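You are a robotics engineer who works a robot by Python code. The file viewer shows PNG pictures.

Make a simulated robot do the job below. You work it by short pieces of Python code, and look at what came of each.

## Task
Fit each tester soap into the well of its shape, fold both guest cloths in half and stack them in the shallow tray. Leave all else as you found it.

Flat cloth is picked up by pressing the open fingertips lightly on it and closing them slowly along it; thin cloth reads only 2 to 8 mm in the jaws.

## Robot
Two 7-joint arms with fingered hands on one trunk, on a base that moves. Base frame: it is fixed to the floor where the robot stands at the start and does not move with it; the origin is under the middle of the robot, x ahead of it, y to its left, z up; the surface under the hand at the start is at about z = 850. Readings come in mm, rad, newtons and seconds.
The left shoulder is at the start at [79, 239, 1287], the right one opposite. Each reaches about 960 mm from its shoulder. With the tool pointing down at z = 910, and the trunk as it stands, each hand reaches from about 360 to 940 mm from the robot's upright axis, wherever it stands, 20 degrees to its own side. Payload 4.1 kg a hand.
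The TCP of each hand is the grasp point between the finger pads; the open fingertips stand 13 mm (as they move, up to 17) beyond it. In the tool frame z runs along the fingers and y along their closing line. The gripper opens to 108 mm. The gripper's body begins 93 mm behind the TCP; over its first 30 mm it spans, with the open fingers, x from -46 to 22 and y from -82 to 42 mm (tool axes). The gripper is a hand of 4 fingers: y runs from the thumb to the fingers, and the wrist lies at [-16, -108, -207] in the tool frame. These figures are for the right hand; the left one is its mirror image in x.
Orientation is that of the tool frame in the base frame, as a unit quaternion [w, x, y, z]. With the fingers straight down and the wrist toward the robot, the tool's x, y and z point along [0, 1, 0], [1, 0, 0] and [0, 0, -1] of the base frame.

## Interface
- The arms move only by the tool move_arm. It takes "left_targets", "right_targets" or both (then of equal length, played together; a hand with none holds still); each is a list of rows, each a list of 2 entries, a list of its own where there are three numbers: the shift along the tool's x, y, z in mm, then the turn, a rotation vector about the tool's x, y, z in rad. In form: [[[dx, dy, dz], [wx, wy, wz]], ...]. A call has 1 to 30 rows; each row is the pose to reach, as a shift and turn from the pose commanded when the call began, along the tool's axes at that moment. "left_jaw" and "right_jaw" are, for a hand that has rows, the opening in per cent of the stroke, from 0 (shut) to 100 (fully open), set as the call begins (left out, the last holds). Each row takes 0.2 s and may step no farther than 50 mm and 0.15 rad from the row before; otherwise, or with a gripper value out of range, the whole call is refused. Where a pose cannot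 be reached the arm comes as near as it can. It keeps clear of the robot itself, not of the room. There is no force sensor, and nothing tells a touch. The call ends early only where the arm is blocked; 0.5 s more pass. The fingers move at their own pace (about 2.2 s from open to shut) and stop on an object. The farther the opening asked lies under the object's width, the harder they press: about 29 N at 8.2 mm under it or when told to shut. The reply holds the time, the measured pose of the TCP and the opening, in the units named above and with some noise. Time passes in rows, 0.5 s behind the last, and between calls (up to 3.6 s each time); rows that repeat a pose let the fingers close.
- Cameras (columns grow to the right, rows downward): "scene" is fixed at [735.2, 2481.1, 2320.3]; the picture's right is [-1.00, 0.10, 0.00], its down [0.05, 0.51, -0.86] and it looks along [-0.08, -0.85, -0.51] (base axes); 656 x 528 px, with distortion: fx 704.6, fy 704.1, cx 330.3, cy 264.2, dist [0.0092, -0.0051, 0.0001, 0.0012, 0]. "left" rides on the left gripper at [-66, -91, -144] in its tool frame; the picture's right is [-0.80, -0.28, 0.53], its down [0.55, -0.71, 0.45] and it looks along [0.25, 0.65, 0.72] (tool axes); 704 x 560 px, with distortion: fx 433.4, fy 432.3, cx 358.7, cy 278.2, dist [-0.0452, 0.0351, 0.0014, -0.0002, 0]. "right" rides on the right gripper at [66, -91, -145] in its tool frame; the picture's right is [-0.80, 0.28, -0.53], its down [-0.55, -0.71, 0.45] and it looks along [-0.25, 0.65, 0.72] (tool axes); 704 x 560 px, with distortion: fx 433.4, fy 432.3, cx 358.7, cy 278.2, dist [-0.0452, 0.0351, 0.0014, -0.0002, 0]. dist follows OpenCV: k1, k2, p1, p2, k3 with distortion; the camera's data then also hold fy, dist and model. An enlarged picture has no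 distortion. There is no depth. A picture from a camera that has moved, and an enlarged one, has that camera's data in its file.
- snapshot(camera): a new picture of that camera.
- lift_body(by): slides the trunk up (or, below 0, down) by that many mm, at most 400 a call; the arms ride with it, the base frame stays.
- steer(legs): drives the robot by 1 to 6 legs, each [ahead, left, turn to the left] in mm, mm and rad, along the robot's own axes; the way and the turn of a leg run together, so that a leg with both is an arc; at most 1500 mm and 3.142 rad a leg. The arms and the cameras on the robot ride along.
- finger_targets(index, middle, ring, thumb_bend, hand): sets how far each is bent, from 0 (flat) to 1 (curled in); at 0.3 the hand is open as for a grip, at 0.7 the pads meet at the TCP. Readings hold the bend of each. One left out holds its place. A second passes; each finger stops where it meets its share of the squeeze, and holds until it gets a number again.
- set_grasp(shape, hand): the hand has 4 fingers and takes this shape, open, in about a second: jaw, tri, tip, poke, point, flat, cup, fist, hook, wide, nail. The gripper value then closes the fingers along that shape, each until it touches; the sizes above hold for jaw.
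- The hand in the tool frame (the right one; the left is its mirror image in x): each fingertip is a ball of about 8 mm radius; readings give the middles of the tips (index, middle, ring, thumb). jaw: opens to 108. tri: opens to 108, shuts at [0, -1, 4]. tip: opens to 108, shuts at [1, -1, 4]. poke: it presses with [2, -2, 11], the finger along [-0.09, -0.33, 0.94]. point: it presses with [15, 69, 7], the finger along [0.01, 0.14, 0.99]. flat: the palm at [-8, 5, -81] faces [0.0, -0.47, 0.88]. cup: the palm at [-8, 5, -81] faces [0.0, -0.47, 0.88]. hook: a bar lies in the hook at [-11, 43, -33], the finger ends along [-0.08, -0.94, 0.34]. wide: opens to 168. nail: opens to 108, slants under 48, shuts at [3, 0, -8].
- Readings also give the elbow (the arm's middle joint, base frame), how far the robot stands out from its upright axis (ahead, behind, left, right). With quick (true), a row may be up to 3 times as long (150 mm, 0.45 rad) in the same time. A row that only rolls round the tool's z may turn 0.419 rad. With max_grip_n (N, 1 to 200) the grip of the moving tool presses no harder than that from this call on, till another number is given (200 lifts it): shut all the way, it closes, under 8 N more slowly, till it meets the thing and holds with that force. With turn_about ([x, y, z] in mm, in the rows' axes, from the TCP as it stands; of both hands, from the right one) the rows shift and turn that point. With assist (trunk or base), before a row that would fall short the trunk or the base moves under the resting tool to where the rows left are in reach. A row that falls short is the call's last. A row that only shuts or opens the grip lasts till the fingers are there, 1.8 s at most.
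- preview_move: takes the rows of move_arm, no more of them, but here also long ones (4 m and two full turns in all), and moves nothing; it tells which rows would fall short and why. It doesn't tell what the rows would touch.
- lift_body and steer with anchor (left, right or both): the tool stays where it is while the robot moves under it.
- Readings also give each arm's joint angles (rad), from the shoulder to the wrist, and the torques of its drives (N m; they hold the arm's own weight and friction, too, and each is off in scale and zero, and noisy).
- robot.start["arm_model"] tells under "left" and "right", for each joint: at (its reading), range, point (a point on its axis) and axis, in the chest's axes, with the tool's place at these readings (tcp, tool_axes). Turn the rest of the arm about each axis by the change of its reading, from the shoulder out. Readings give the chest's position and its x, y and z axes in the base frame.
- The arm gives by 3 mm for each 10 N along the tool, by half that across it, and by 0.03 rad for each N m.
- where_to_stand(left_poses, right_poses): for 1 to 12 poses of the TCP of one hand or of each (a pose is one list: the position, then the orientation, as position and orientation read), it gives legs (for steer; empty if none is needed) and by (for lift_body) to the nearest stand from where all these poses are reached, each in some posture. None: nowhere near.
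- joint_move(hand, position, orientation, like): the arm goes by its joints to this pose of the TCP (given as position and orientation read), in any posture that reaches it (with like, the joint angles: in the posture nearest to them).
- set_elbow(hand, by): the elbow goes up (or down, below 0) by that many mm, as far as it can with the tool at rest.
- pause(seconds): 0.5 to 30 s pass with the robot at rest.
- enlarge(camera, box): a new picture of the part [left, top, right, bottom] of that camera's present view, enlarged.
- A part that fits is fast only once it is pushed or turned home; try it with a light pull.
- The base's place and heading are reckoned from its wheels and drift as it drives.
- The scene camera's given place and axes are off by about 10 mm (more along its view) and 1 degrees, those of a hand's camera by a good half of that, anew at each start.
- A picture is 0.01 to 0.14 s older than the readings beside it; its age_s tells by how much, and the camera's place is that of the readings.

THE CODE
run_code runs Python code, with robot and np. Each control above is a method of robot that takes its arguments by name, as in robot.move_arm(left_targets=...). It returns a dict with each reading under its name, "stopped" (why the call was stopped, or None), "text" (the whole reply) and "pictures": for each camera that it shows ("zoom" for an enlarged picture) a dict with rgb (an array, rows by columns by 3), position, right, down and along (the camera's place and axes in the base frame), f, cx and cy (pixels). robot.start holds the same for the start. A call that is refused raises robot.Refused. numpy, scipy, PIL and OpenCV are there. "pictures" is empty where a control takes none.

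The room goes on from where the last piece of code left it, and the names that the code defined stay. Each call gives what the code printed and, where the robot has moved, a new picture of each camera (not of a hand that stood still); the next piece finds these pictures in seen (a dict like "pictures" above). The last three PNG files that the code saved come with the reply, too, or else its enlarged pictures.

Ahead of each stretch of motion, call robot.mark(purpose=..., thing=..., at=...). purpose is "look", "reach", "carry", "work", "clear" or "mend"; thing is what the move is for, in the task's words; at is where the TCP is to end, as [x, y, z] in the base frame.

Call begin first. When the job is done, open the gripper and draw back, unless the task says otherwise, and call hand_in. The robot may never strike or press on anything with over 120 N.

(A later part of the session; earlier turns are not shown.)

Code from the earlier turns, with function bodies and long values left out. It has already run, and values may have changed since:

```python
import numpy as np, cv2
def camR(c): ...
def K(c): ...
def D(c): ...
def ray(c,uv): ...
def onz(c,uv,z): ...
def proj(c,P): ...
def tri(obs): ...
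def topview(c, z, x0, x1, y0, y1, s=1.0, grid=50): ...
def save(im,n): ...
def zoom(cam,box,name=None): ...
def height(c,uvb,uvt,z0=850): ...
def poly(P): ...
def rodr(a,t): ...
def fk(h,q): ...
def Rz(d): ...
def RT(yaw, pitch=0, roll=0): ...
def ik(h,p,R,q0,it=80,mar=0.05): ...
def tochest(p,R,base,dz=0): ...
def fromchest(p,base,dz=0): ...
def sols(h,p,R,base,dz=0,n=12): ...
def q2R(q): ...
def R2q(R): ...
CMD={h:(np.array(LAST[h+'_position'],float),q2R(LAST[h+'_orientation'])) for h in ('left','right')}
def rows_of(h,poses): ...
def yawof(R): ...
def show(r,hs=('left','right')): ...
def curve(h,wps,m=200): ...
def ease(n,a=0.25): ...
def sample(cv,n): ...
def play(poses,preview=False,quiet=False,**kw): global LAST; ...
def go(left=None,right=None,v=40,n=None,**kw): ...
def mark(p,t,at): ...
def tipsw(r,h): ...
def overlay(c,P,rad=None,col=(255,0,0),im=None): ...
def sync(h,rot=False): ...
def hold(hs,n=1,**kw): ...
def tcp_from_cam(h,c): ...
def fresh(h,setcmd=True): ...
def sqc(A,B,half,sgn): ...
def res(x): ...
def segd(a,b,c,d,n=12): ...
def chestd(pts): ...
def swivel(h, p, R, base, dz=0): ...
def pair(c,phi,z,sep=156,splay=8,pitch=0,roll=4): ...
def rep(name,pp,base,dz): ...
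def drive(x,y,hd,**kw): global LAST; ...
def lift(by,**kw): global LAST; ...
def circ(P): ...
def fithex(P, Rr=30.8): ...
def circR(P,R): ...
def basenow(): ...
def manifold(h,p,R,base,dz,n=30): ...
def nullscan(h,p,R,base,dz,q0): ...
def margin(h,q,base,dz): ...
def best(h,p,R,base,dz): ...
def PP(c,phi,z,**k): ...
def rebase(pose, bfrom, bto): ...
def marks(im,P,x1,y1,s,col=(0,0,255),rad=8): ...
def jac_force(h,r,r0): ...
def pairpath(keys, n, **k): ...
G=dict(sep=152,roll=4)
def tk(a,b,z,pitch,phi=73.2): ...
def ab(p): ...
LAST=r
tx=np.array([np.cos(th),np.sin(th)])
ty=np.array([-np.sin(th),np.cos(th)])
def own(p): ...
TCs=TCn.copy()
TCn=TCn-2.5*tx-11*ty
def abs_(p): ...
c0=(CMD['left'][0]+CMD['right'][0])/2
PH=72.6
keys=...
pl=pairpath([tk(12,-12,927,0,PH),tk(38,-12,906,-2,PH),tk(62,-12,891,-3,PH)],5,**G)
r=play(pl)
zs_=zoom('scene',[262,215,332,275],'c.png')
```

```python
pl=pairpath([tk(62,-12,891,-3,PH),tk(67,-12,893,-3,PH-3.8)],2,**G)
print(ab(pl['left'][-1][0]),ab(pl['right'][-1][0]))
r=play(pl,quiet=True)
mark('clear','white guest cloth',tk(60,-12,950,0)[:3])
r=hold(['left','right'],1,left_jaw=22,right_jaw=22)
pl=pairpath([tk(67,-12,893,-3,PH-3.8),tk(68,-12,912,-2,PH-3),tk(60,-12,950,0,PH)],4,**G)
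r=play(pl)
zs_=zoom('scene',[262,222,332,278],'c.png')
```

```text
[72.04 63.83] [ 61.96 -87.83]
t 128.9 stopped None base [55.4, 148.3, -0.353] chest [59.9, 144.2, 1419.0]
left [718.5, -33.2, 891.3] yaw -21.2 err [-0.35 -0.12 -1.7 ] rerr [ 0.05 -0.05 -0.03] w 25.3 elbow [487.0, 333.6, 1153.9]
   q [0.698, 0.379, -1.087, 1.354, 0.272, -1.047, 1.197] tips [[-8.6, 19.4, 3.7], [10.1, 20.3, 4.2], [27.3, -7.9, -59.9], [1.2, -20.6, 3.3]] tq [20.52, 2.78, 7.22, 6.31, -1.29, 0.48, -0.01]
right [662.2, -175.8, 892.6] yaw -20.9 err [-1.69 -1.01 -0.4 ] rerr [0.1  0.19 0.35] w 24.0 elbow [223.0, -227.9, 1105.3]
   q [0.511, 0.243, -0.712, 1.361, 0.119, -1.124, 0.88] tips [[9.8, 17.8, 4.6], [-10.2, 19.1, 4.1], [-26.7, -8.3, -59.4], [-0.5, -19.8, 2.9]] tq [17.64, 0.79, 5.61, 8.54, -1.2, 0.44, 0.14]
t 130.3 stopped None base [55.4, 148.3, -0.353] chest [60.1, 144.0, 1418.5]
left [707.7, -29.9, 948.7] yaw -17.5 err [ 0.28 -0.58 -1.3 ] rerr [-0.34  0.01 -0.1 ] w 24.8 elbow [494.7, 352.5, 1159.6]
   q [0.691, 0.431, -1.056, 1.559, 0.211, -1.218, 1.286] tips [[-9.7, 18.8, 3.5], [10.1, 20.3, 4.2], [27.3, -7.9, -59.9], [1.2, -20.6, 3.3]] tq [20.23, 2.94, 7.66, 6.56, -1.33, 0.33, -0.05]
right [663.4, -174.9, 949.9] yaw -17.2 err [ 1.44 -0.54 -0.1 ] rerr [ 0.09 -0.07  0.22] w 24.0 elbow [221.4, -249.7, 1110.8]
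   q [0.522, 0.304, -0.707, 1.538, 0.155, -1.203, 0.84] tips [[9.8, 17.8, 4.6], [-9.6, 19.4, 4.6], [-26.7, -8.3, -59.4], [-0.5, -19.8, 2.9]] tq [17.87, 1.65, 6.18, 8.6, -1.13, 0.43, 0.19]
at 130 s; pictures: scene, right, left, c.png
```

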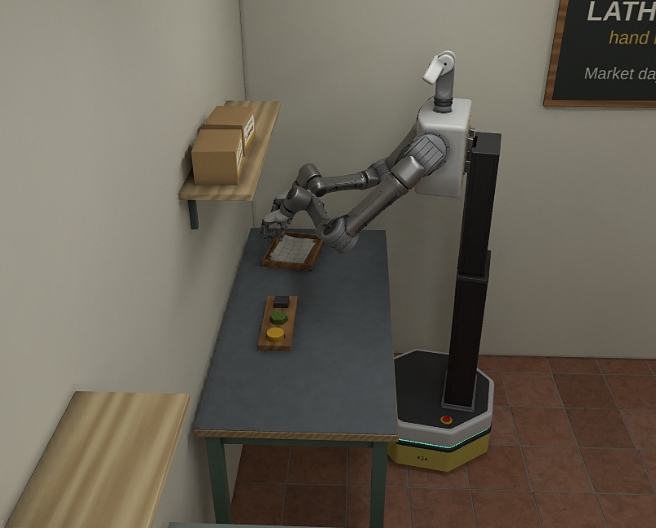

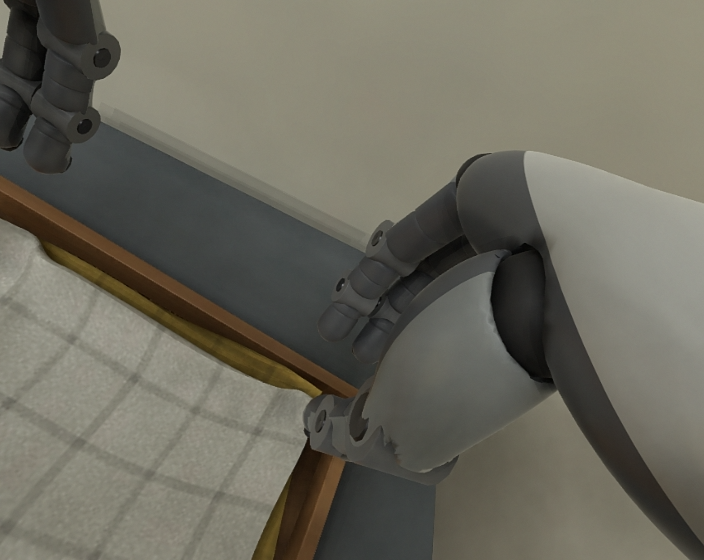

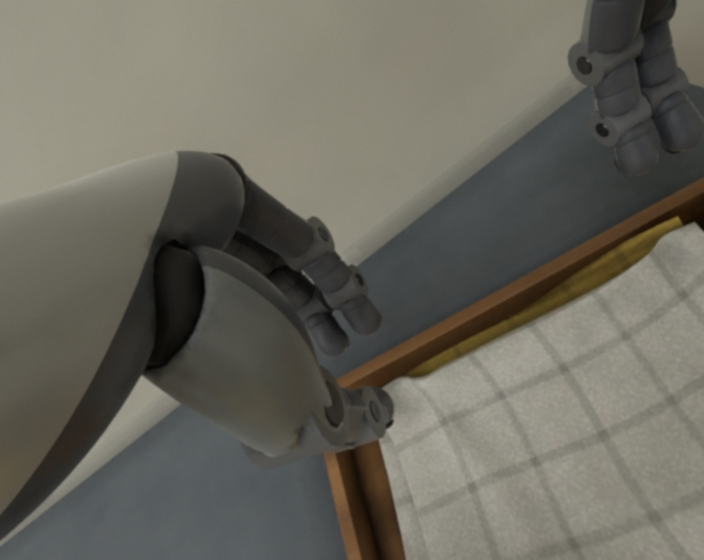

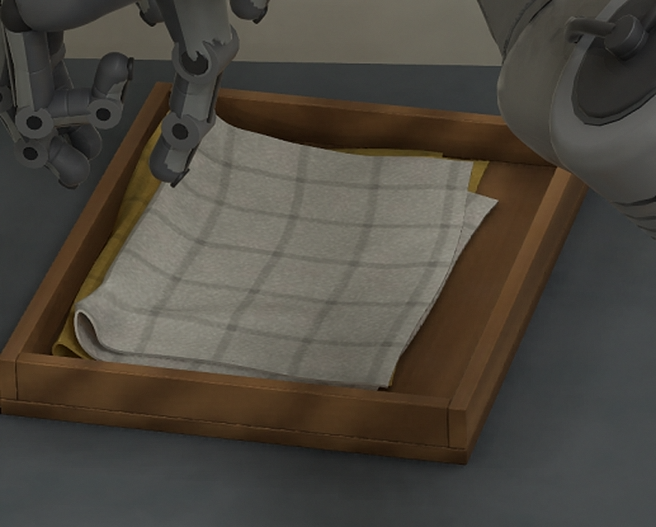

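```python
cl=fresh('left',False); cr=fresh('right',False)
for z in (860,864,868): print(z,abs_(onz(zs_,[(473,161),(498,201),(387,388),(393,385)],z)).round(0).tolist())
def trayview(c,z,T,s=3):
    A,Bq=np.meshgrid(np.arange(115,-115,-1/s),np.arange(140,-140,-1/s),indexing='ij')
    P=np.c_[T[0]+A.ravel()*tx[0]+Bq.ravel()*ty[0],T[1]+A.ravel()*tx[1]+Bq.ravel()*ty[1],np.full(A.size,z)]
    uv=proj(c,P).astype(np.float32); im=cv2.remap(np.ascontiguousarray(c['rgb']),uv[:,0].reshape(A.shape),uv[:,1].reshape(A.shape),cv2.INTER_CUBIC)
    for a in range(-100,101,20):
        cv2.putText(im,str(a),(2,int((115-a)*s)+4),0,0.4,(255,255,255),1)
        for b in range(-120,121,20): cv2.circle(im,(int((140-b)*s),int((115-a)*s)),1,(255,0,0),-1)
    for b in range(-120,121,20): cv2.putText(im,str(b),(int((140-b)*s)-10,12),0,0.4,(255,255,255),1)
    return im
save(trayview(zs_,864,TCs),'a.png'); save(np.concatenate([trayview(cl,864,TCn,2),trayview(cr,864,TCn,2)],1),'b.png')
za=zoom('scene',[266,232,306,270],'c.png')
```

```text
left now [707.61 -30.66 949.7 ] yaw -17.5 vs cmd [ 0.19 -1.34 -0.3 ]
right now [ 663.84 -174.4   948.72] yaw -17.1 vs cmd [ 1.88 -0.03 -1.28]
860 [[-49.0, -115.0], [-69.0, -81.0], [-59.0, 89.0], [-61.0, 86.0]]
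864 [[-51.0, -108.0], [-71.0, -74.0], [-61.0, 96.0], [-63.0, 93.0]]
868 [[-53.0, -101.0], [-72.0, -67.0], [-62.0, 102.0], [-64.0, 99.0]]
at 130 s; pictures: a.png, b.png, c.png
```

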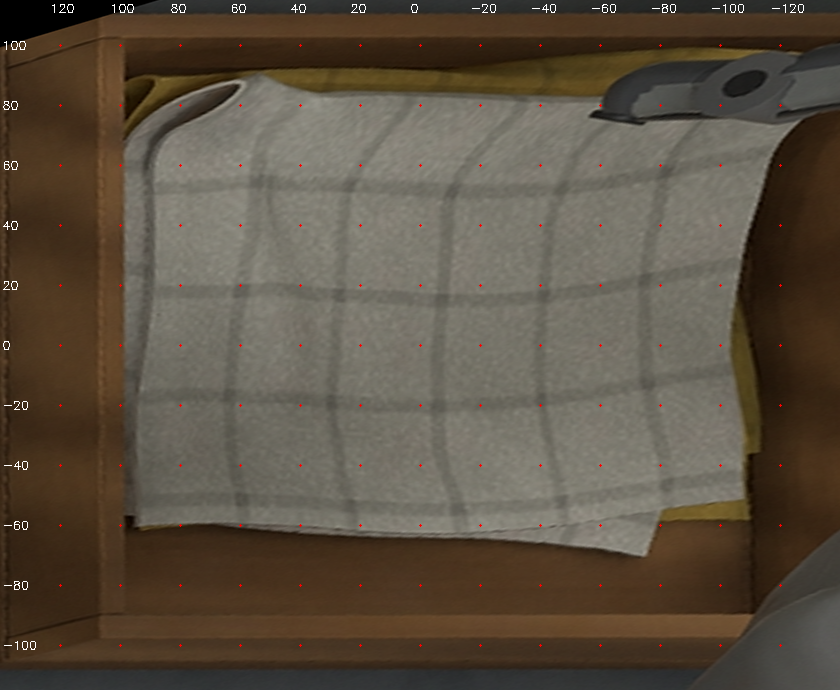

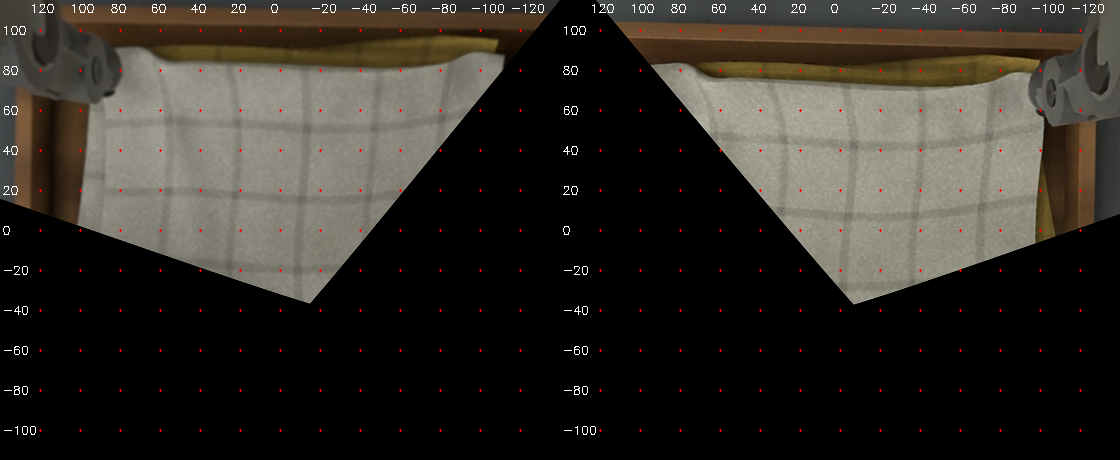

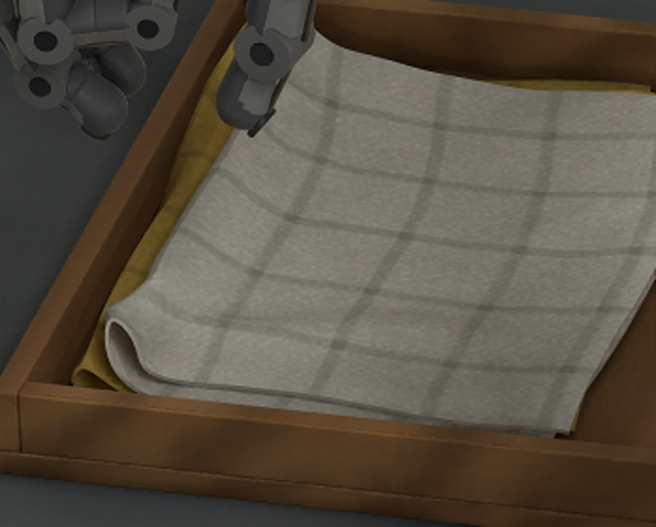

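```python
fresh('left'); fresh('right'); r0=LAST
def tp(a,b,z): return np.r_[TCn+a*tx+b*ty,z]
mark('mend','white guest cloth',tp(-26,85,876))
YL=-17.4
kw=dict(left=[(tp(-15,66,925),RT(YL,1,-3)),(tp(-26,66,895),RT(YL,1,-3)),(tp(-26,66,882),RT(YL,1,-3)),(tp(-26,66,876),RT(YL,1,-3))],right=[(tp(-35,-135,985),RT(YL,1,4))],v=24)
r=go(preview=True,**kw)
if 'every row is in reach' in r['text']:
    r=go(**kw); print(jac_force('left',r,r0))
    fresh('left',False)
    zs_=zoom('scene',[262,222,332,278],'c.png'); ZM0=zs_; RM0=robot.snapshot(camera='right')['pictures']['right']
```

```text
left now [707.61 -30.66 949.7 ] yaw -17.5 vs cmd [ 0.19 -1.34 -0.3 ]
right now [ 663.84 -174.4   948.72] yaw -17.1 vs cmd [ 1.88 -0.03 -1.28]
every row is in reach
left fingertips at the last pose, as now bent (base frame): [[641.0, -16.0, 873.0], [648.0, 2.0, 872.0], [626.0, 31.0, 934.0], [606.0, 6.0, 873.0]]
right fingertips at the last pose, as now bent (base frame): [[577.0, -188.0, 982.0], [571.0, -207.0, 982.0], [538.0, -219.0, 1044.0], [536.0, -187.0, 983.0]]
t 132.3 stopped None base [55.4, 148.3, -0.353] chest [58.5, 144.9, 1418.9]
left [627.2, 1.1, 875.3] yaw -17.5 err [ 1.25  2.79 -0.7 ] rerr [-0.11  0.06 -0.14] w 24.8 elbow [439.9, 384.6, 1114.8]
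   q [0.506, 0.431, -1.155, 1.616, -0.017, -1.192, 1.407] tips [[-9.7, 18.8, 3.5], [10.1, 20.3, 4.2], [27.3, -7.9, -59.9], [1.2, -20.6, 3.3]] tq [15.14, 2.81, 6.56, 7.24, -1.44, 0.25, 0.02]
right [557.2, -192.0, 987.2] yaw -17.3 err [-0.06 -1.19  2.2 ] rerr [-0.06  0.14  0.12] w 24.0 elbow [127.5, -285.2, 1091.4]
   q [0.314, 0.449, -0.674, 1.965, 0.124, -1.372, 0.848] tips [[9.8, 17.8, 4.6], [-9.6, 19.4, 4.6], [-26.7, -8.3, -59.4], [-0.5, -19.8, 2.9]] tq [13.68, 3.37, 6.52, 7.84, -1.08, 0.45, 0.15]
(array([-5.09, -0.13, -1.1 ,  0.68, -0.11, -0.08,  0.07]), array([ 8.89, -2.43, -1.56]), array([ 0.49, -0.08,  0.28,  0.3 , -0.15,  0.04,  0.01]))
left now [627.03   0.32 875.02] yaw -17.6 vs cmd [ 1.08  2.01 -0.98]
at 132 s; pictures: scene, right, left, c.png
```

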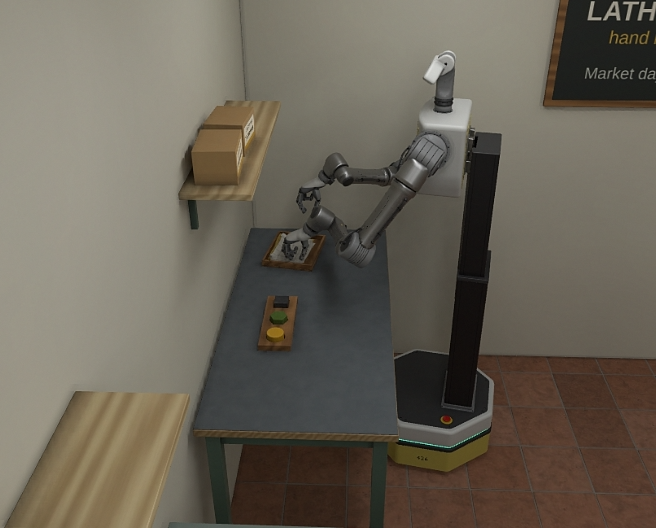

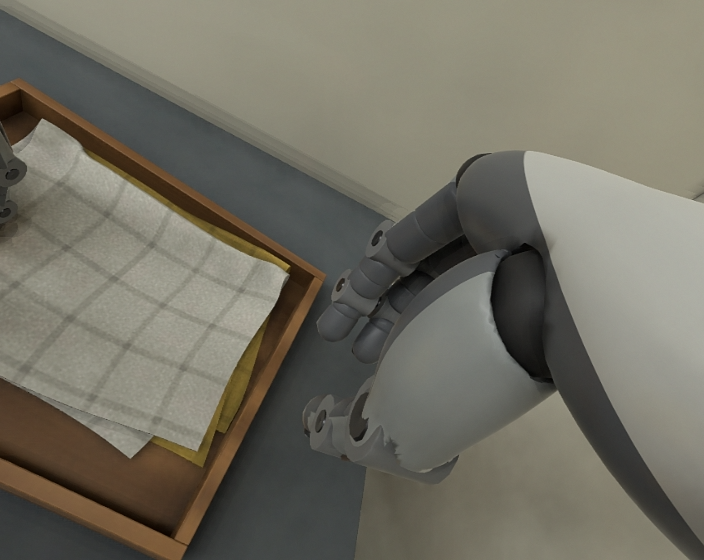

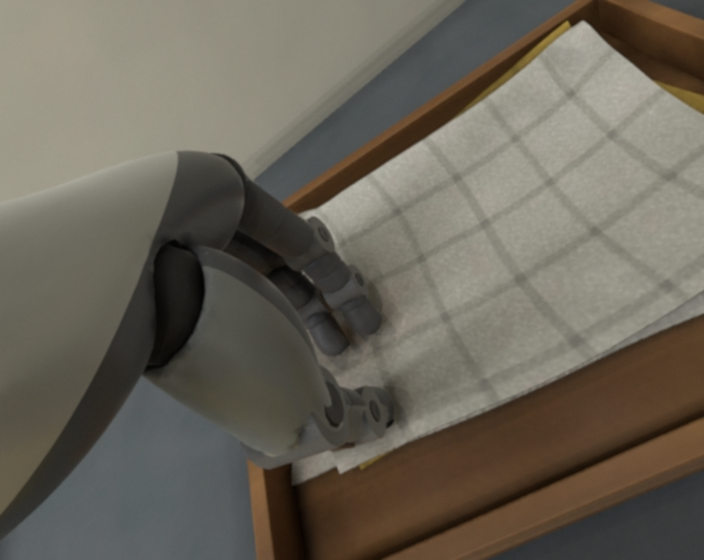

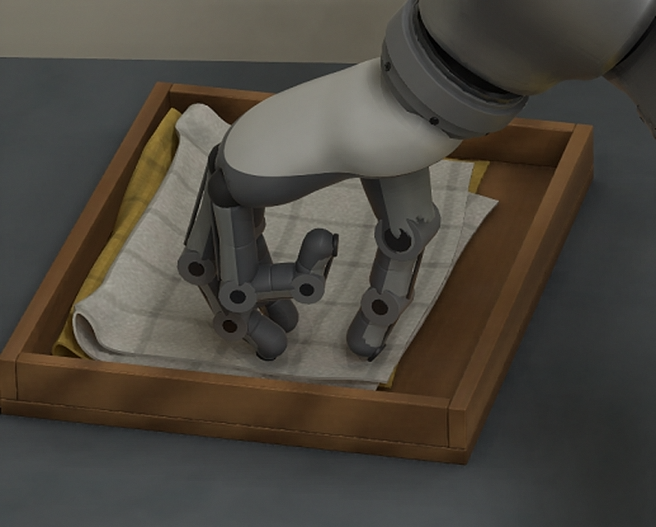

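```python
LM0=robot.snapshot(camera='left')['pictures']['left']; r0=LAST
pl={'left':[(tp(-26,66,873.5),RT(YL,1,-3)),(tp(-26,69,873.5),RT(YL-1,1,-3)),(tp(-26,72.5,873.5),RT(YL-2.3,1,-3)),(tp(-26,76,873.5),RT(YL-3.5,1,-3))]}
r=play(pl); print(jac_force('left',r,r0))
LM1=fresh('left',False); RM1=robot.snapshot(camera='right')['pictures']['right']
save(np.concatenate([trayview(LM0,864,TCn,2),trayview(LM1,864,TCn,2)],1),'a.png'); save(np.concatenate([trayview(RM0,864,TCn,2),trayview(RM1,864,TCn,2)],1),'b.png')
zs_=zoom('scene',[262,222,332,278],'c.png')
```

```text
t 133.3 stopped None base [55.4, 148.3, -0.353] chest [58.2, 145.0, 1418.9]
left [628.0, 9.0, 875.5] yaw -21.1 err [-0.94  1.15  2.  ] rerr [-0.12 -0.03 -0.2 ] w 21.7 elbow [438.7, 402.6, 1120.1]
   q [0.506, 0.471, -1.162, 1.639, 0.007, -1.141, 1.361] tips [[-9.7, 18.8, 3.5], [10.1, 20.3, 4.2], [27.3, -7.9, -59.9], [1.0, -19.8, 4.3]] tq [14.13, 3.74, 6.03, 6.29, -0.95, 0.12, -0.13]
(array([-1.01,  0.93, -0.53, -0.95,  0.49, -0.13, -0.15]), array([-0.16, -0.88,  2.13]), array([ 0.49, -0.08,  0.29,  0.3 , -0.14,  0.05,  0.01]))
left now [628.46   9.4  874.77] yaw -21.0 vs cmd [-0.48  1.55  1.27]
at 133 s; pictures: scene, left, a.png, b.png, c.png
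```

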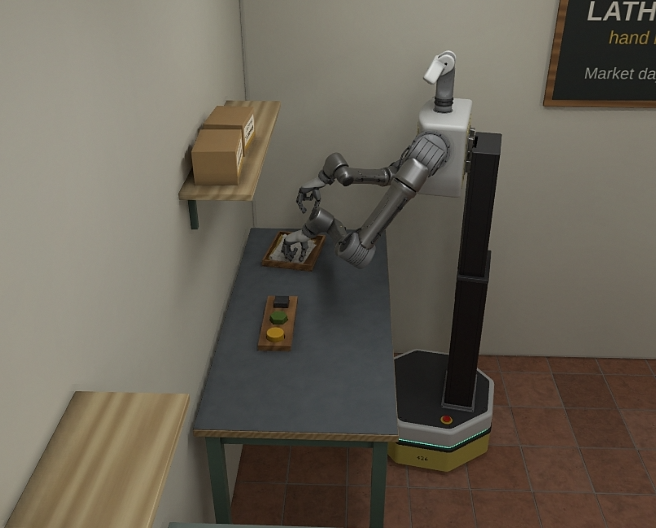

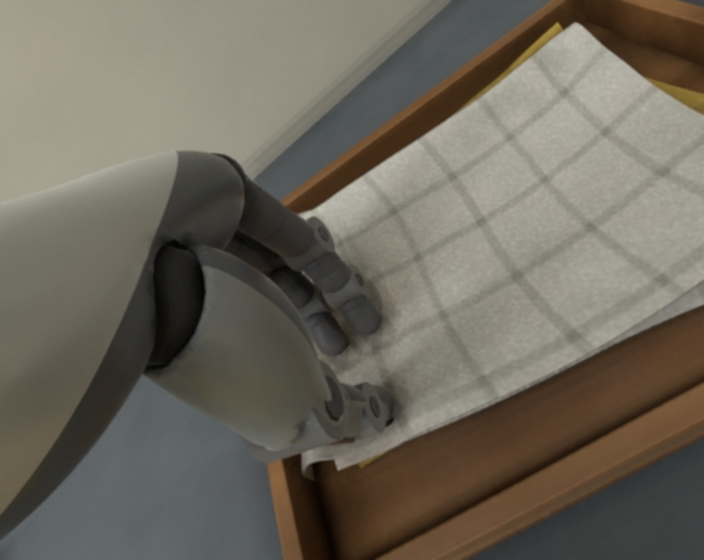

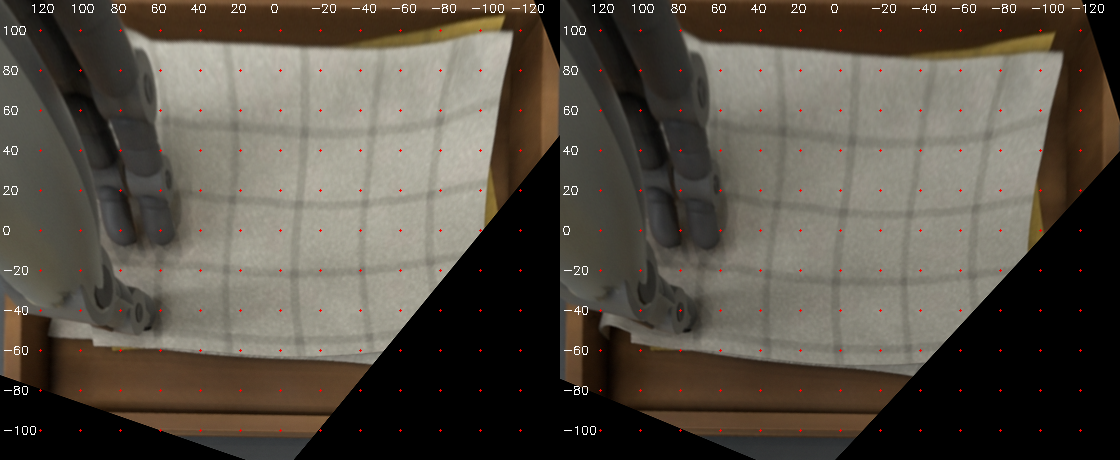

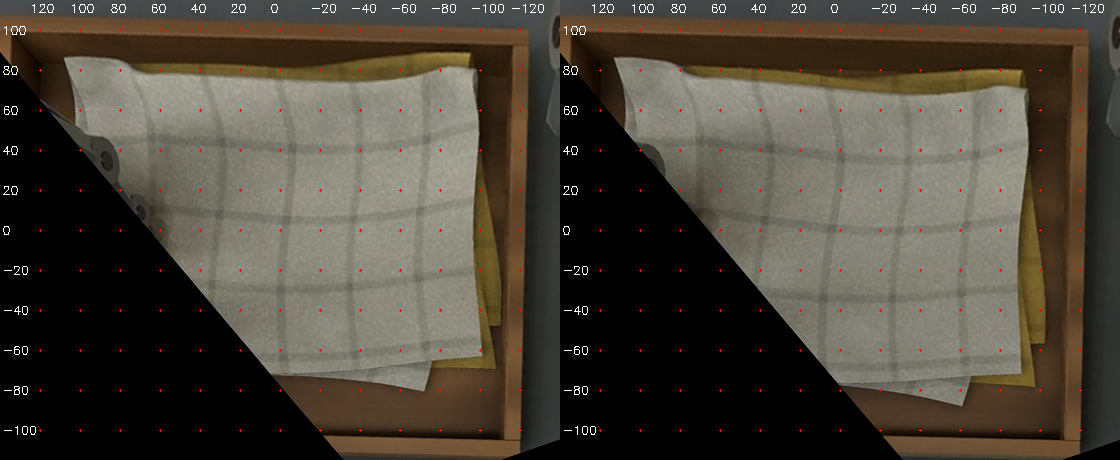

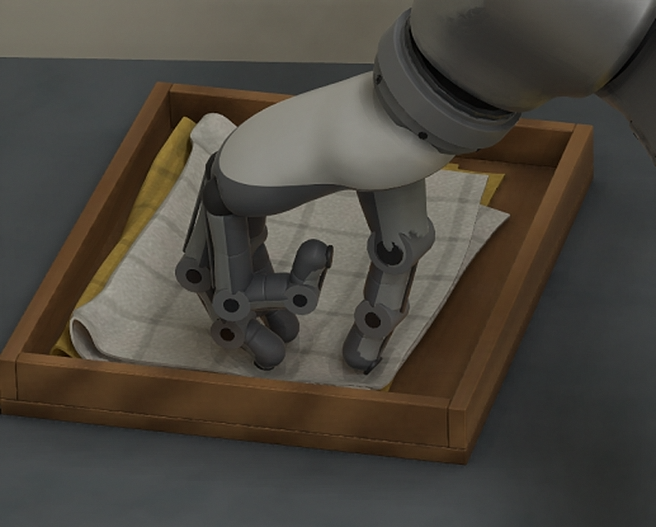

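```python
fresh('right')
r=robot.set_grasp(shape='poke',hand='right'); LAST=r; print(r['right_fingertips'])
Rp=RT(YL,8,10); tipP=np.array(r['right_fingertips'][0])
print('tips over the poking tip',[(np.array(t)-tipP)@Rp.T for t in r['right_fingertips']])
pl={'left':[(tp(-26+f*-7,76-f*10.5,873.5),RT(YL-3.5+3.5*f,1,-3)) for f in (0.15,0.35,0.6,0.85,1.0)]}
pl['right']=sample(curve('right',[(tp(-72,-76,920)-Rp@tipP,Rp)]),5)
r=play(pl,preview=True)
if 'every row is in reach' in r['text']:
    r=play(pl)
    LM2=fresh('left',False); RM2=fresh('right',False)
    save(np.concatenate([trayview(LM2,862,TCn,2),trayview(RM2,860,TCn,2)],1),'a.png')
    zs_=zoom('scene',[262,222,332,278],'c.png')
```

```text
right now [ 555.82 -189.24  985.62] yaw -17.1 vs cmd [-1.44  1.57  0.62]
[[1.7, 3.7, 4.9], [-10.0, -4.3, -46.1], [-27.5, -7.4, -56.9], [6.3, -1.2, -40.3]]
tips over the poking tip [array([0., 0., 0.]), array([-20.05, -15.07,  46.61]), array([-29.71, -32.07,  53.7 ]), array([-11.64,   0.17,  44.19])]
every row is in reach
left fingertips at the last pose, as now bent (base frame): [[634.0, -15.0, 870.0], [640.0, 3.0, 869.0], [620.0, 32.0, 932.0], [599.0, 8.0, 870.0]]
right fingertips at the last pose, as now bent (base frame): [[540.0, -126.0, 921.0], [519.0, -141.0, 968.0], [510.0, -158.0, 974.0], [528.0, -126.0, 964.0]]
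t 137.2 stopped None base [55.4, 148.3, -0.353] chest [56.9, 145.6, 1418.9]
left [618.8, 0.5, 873.6] yaw -17.9 err [-0.32  0.58  0.1 ] rerr [ 0.07  0.19 -0.49] w 23.3 elbow [432.0, 388.8, 1110.6]
   q [0.494, 0.428, -1.155, 1.628, -0.024, -1.203, 1.398] tips [[-9.7, 18.8, 3.5], [10.3, 19.1, 4.3], [27.3, -7.9, -59.9], [0.8, -20.1, 3.2]] tq [12.72, 1.68, 4.82, 6.17, -0.64, 0.29, 0.03]
right [537.2, -128.0, 923.6] yaw -17.1 err [ 2.46 -3.43 -0.37] rerr [-0.17 -0.1   0.23] w 0.0 elbow [66.1, -229.8, 1061.4]
   q [0.124, 0.349, -0.749, 1.887, -0.145, -1.068, 0.934] tips [[2.7, 0.4, 2.8], [-9.6, -4.1, -51.2], [-27.0, -6.9, -59.6], [5.8, -3.5, -44.1]] tq [9.26, 1.43, 4.66, 9.66, -1.21, 0.55, 0.19]
left now [619.05   1.53 874.05] yaw -17.9 vs cmd [-0.07  1.61  0.55]
right now [ 535.78 -126.49  924.29] yaw -17.3 vs cmd [ 1.04 -1.92  0.32]
at 137 s; pictures: scene, right, left, a.png, c.png
```

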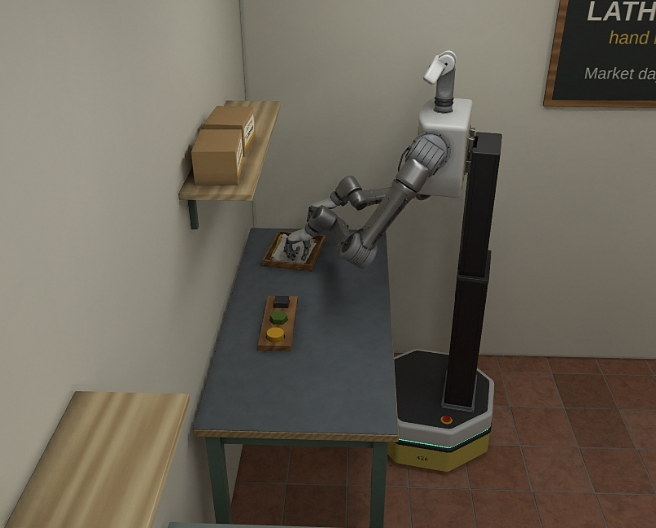

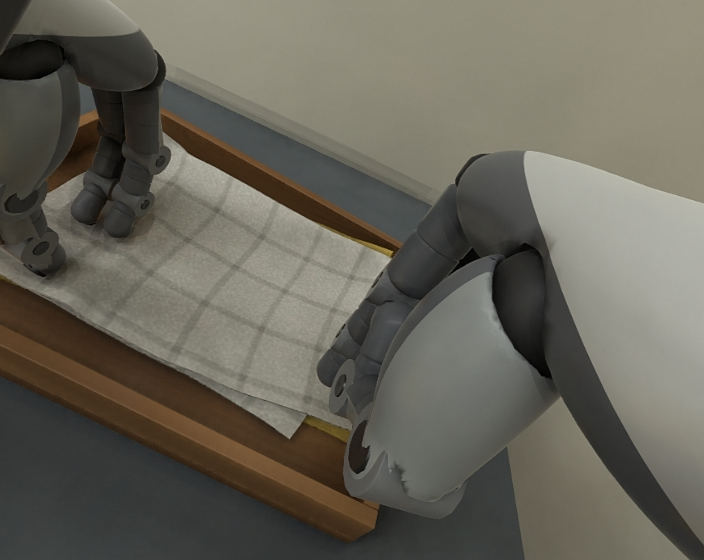

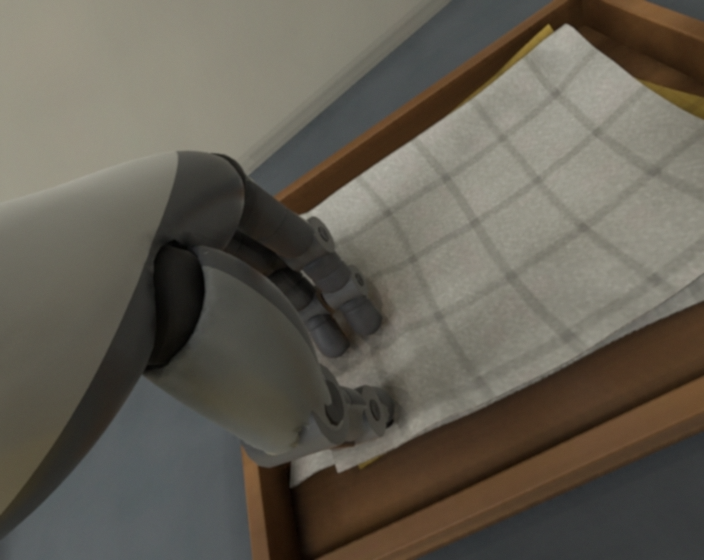

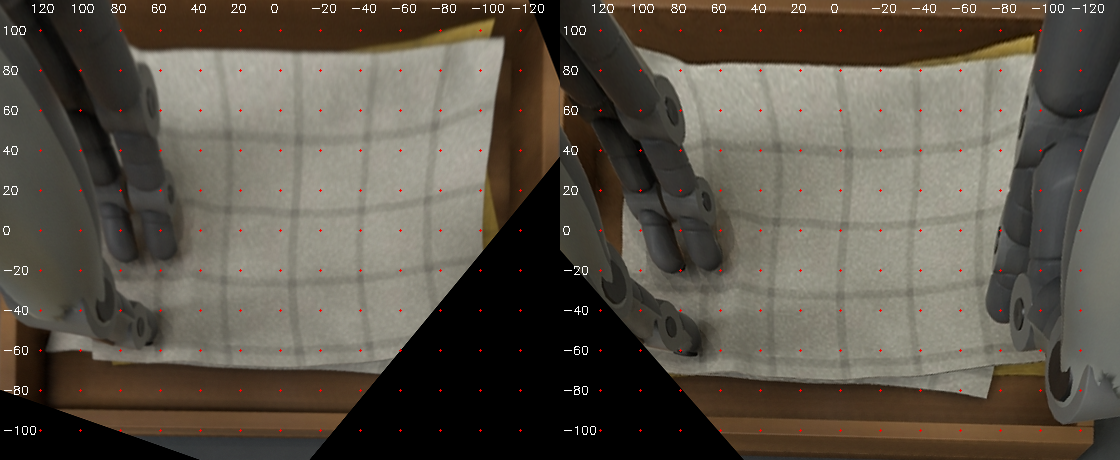

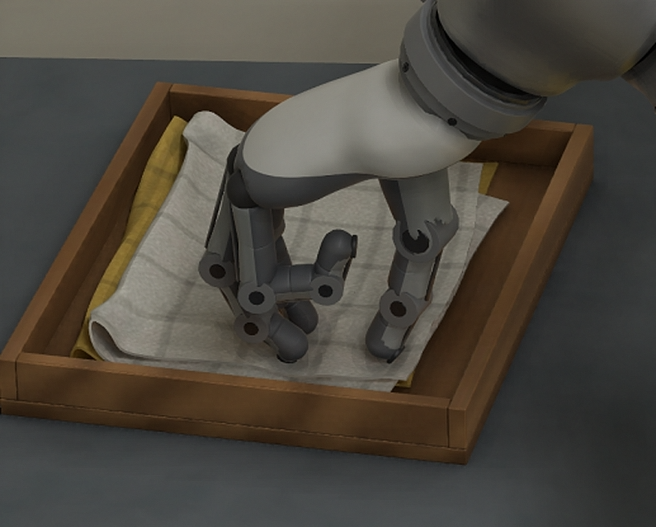

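```python
print(abs_(onz(zs_,[(509,201)],859)),abs_(onz(zs_,[(482,163),(475,200),(470,240)],864)), ab(onz(RM2,[(290,439),(307,414)],860)))
tipP=np.array([2.5,0.8,3.2])
r=go(right=[(tp(-72,-72,890)-Rp@tipP,Rp),(tp(-72,-72,876)-Rp@tipP,Rp)],v=20)
RM3=fresh('right',False)
p,Rr=tcp_from_cam('right',RM3); tipw=p+Rr@tipP; print(ab(tipw),tipw[2])
za=zoom('right',[260,310,400,430]); save(overlay(za,[tipw,tipw*[1,1,0]+[0,0,859]],8),'a.png')
zs_=zoom('scene',[296,228,332,260]); save(overlay(zs_,[tipw+np.r_[TCs-TCn,0]],8),'c.png')
```

```text
[[-73.39 -83.8 ]] [[ -55.52 -107.12]
 [ -60.2   -72.86]
 [ -66.28  -36.81]] [[-83.95 -73.45]
 [-67.54 -77.13]]
t 138.3 stopped None base [55.4, 148.3, -0.353] chest [56.8, 145.7, 1419.2]
right [538.2, -123.2, 879.6] yaw -17.1 err [-0.57 -1.05  1.02] rerr [-0.17 -0.1   0.23] w 0.0 elbow [67.0, -218.6, 1054.9]
   q [0.11, 0.323, -0.766, 1.749, -0.197, -0.939, 0.97] tips [[2.7, 0.4, 2.8], [-9.6, -4.1, -51.2], [-27.0, -6.9, -59.6], [5.8, -3.5, -44.1]] tq [9.13, 1.17, 4.25, 9.91, -1.18, 0.59, 0.23]
right now [ 538.34 -123.11  879.11] yaw -17.2 vs cmd [-0.42 -0.96  0.53]
[-72.13 -73.04] 876.5259086290017
at 138 s; pictures: scene, right, a.png, c.png
```

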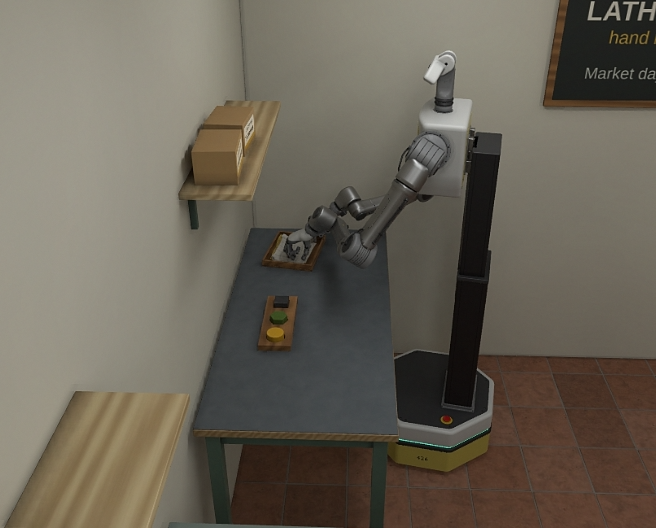

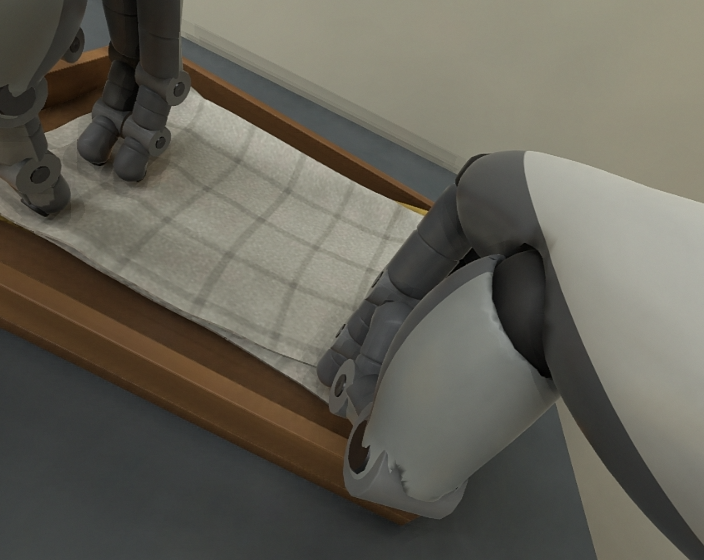

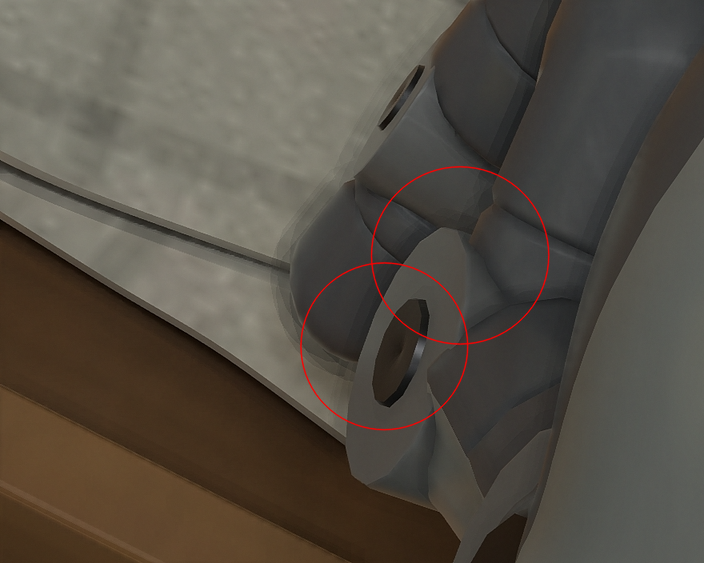

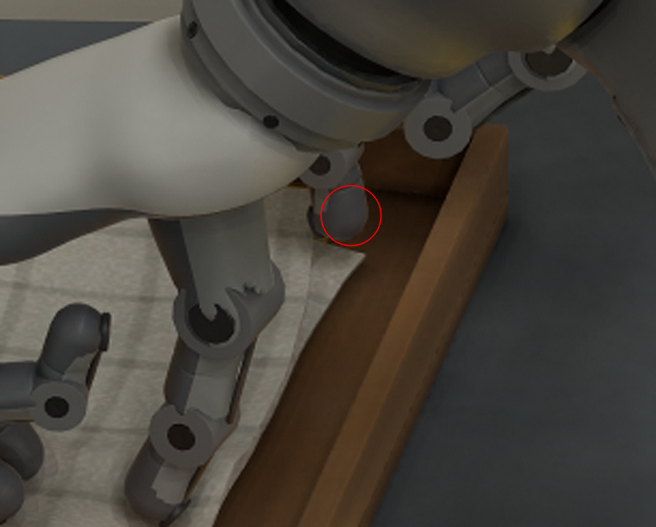

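```python
r0=LAST
r=play({'right':[(tp(-70.7,-75,z)-Rp@tipP,Rp) for z in (872,868,865,863.5)]}); print(jac_force('right',r,r0))
RM4=robot.snapshot(camera='right')['pictures']['right']; LM4=robot.snapshot(camera='left')['pictures']['left']
za=zoom('right',[260,310,400,430],'a.png'); zs_=zoom('scene',[296,228,332,260],'c.png')
```

```text
t 139.6 stopped None base [55.4, 148.3, -0.353] chest [57.0, 144.9, 1420.5]
right [540.0, -128.4, 870.8] yaw -17.2 err [ 0.89 -3.    4.72] rerr [-0.13 -0.35  0.22] w 0.0 elbow [67.5, -220.1, 1054.5]
   q [0.108, 0.321, -0.759, 1.712, -0.201, -0.901, 0.972] tips [[2.7, -1.5, 3.3], [-9.6, -4.1, -51.2], [-27.0, -6.9, -59.6], [5.8, -3.5, -44.1]] tq [7.69, 1.36, 3.11, 6.94, -0.25, 0.02, 0.06]
(array([-1.44,  0.19, -1.14, -2.97,  0.93, -0.57, -0.17]), array([-3.77, -1.96,  8.27]), array([ 0.46, -0.13,  0.17,  0.44, -0.11,  0.12,  0.02]))
at 140 s; pictures: scene, right, left, a.png, c.png
```

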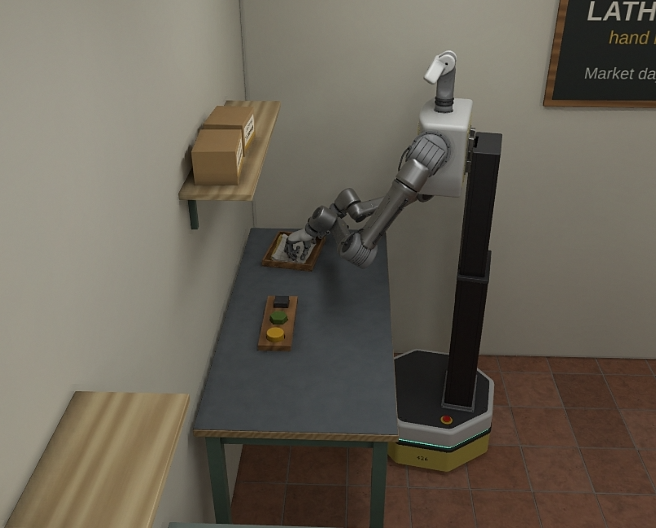

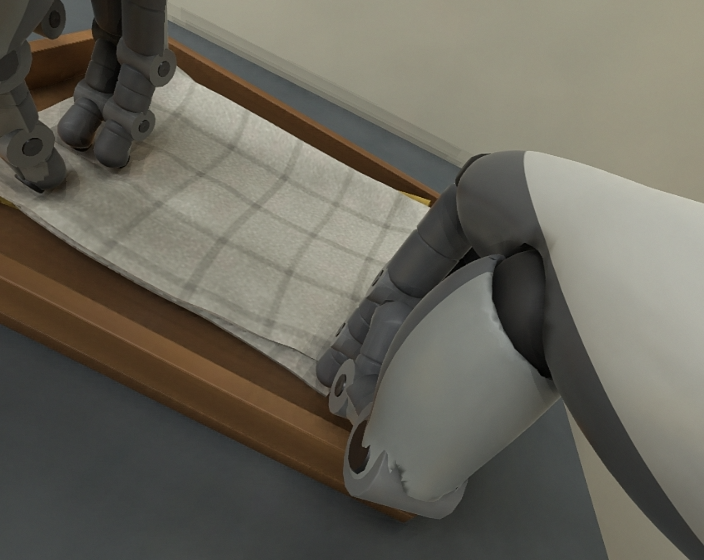

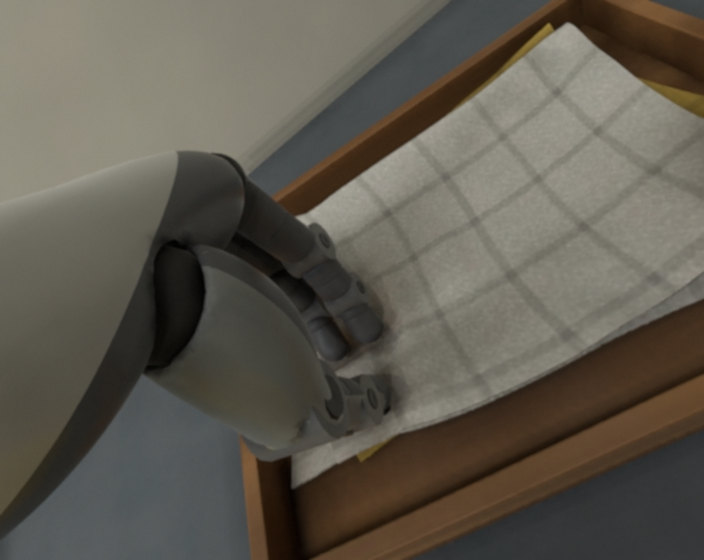

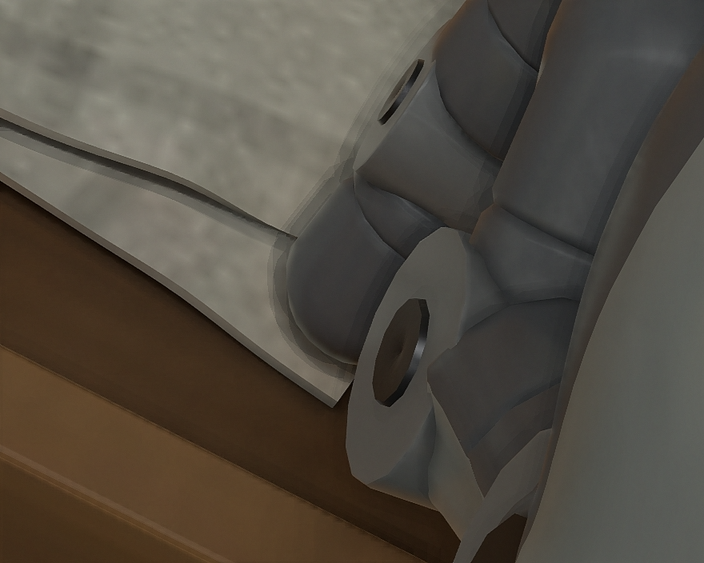

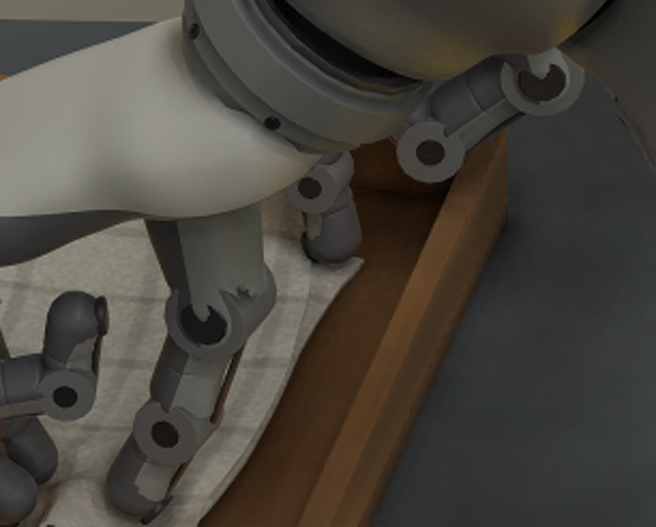

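```python
show(LAST,['left']); print(LAST['left_bend'])
za=zoom('left',[270,280,470,500],'a.png'); zb_=zoom('right',[0,60,220,260],'b.png'); zs_=zoom('scene',[278,245,314,272],'c.png')
```

```text
t 139.6 stopped None base [55.4, 148.3, -0.353] chest [57.0, 144.9, 1420.5]
left [618.1, 1.0, 873.1] yaw -17.9 err [-1.02  1.08 -0.4 ] rerr [-0.02  0.12 -0.49] w 18.5 elbow [432.0, 388.8, 1110.6]
   q [0.494, 0.428, -1.157, 1.625, -0.028, -1.199, 1.4] tips [[-8.9, 15.0, 3.6], [10.4, 16.2, 4.0], [26.4, -7.1, -63.8], [0.1, -14.7, 2.0]] tq [14.67, 1.91, 5.73, 5.99, -0.9, 0.21, -0.08]
[0.64, 0.64, 0.97, 0.63]
at 140 s; pictures: a.png, b.png, c.png
```

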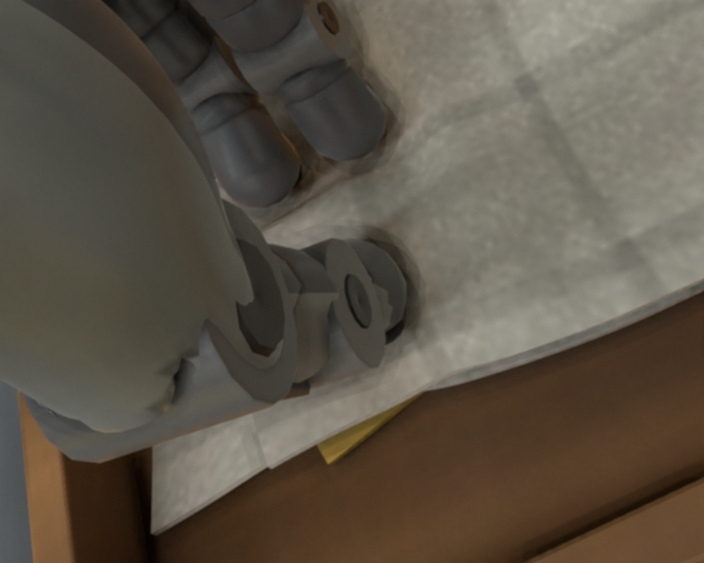

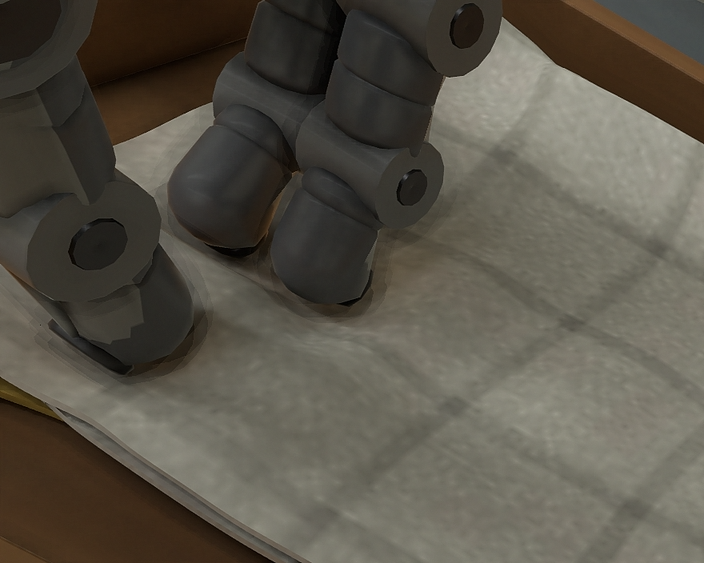

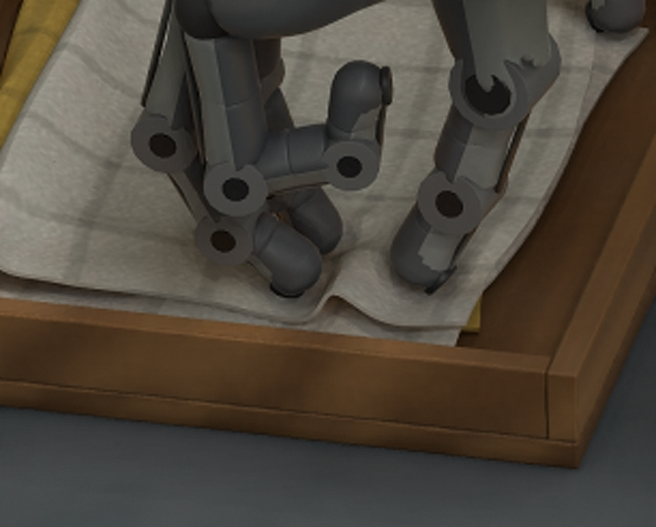

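```python
r0=LAST
pl={'left':[(tp(-33,65.5+f*11.5,873.5),RT(YL-3.5*f,1,-3)) for f in (0.15,0.4,0.7,1.0)]}
r=play(pl,left_jaw=24); print(jac_force('left',r,r0))
LM5=fresh('left',False); RM5=robot.snapshot(camera='right')['pictures']['right']
save(np.concatenate([trayview(LM4,864,TCn,2),trayview(LM5,864,TCn,2)],1),'a.png'); save(np.concatenate([trayview(RM4,864,TCn,2),trayview(RM5,864,TCn,2)],1),'b.png')
zs_=zoom('scene',[262,222,332,278],'c.png')
```

```text
t 141.0 stopped None base [55.4, 148.3, -0.353] chest [57.1, 145.4, 1420.1]
left [620.9, 11.3, 873.6] yaw -21.2 err [-1.66  0.4   0.1 ] rerr [-0.21 -0.1  -0.26] w 25.9 elbow [439.8, 404.3, 1118.5]
   q [0.499, 0.476, -1.171, 1.653, -0.003, -1.145, 1.374] tips [[-9.3, 18.9, 2.9], [9.1, 20.4, 4.1], [26.9, -8.0, -60.1], [0.7, -20.1, 3.6]] tq [14.9, 3.17, 6.15, 6.49, -1.1, 0.22, -0.01]
(array([ 0.23,  1.26,  0.42,  0.5 , -0.2 ,  0.01,  0.07]), array([ 2.14, -2.35, -3.35]), array([ 0.49, -0.08,  0.29,  0.3 , -0.14,  0.05,  0.01]))
left now [622.42  11.87 874.4 ] yaw -21.0 vs cmd [-0.14  0.97  0.9 ]
at 141 s; pictures: scene, left, a.png, b.png, c.png
```

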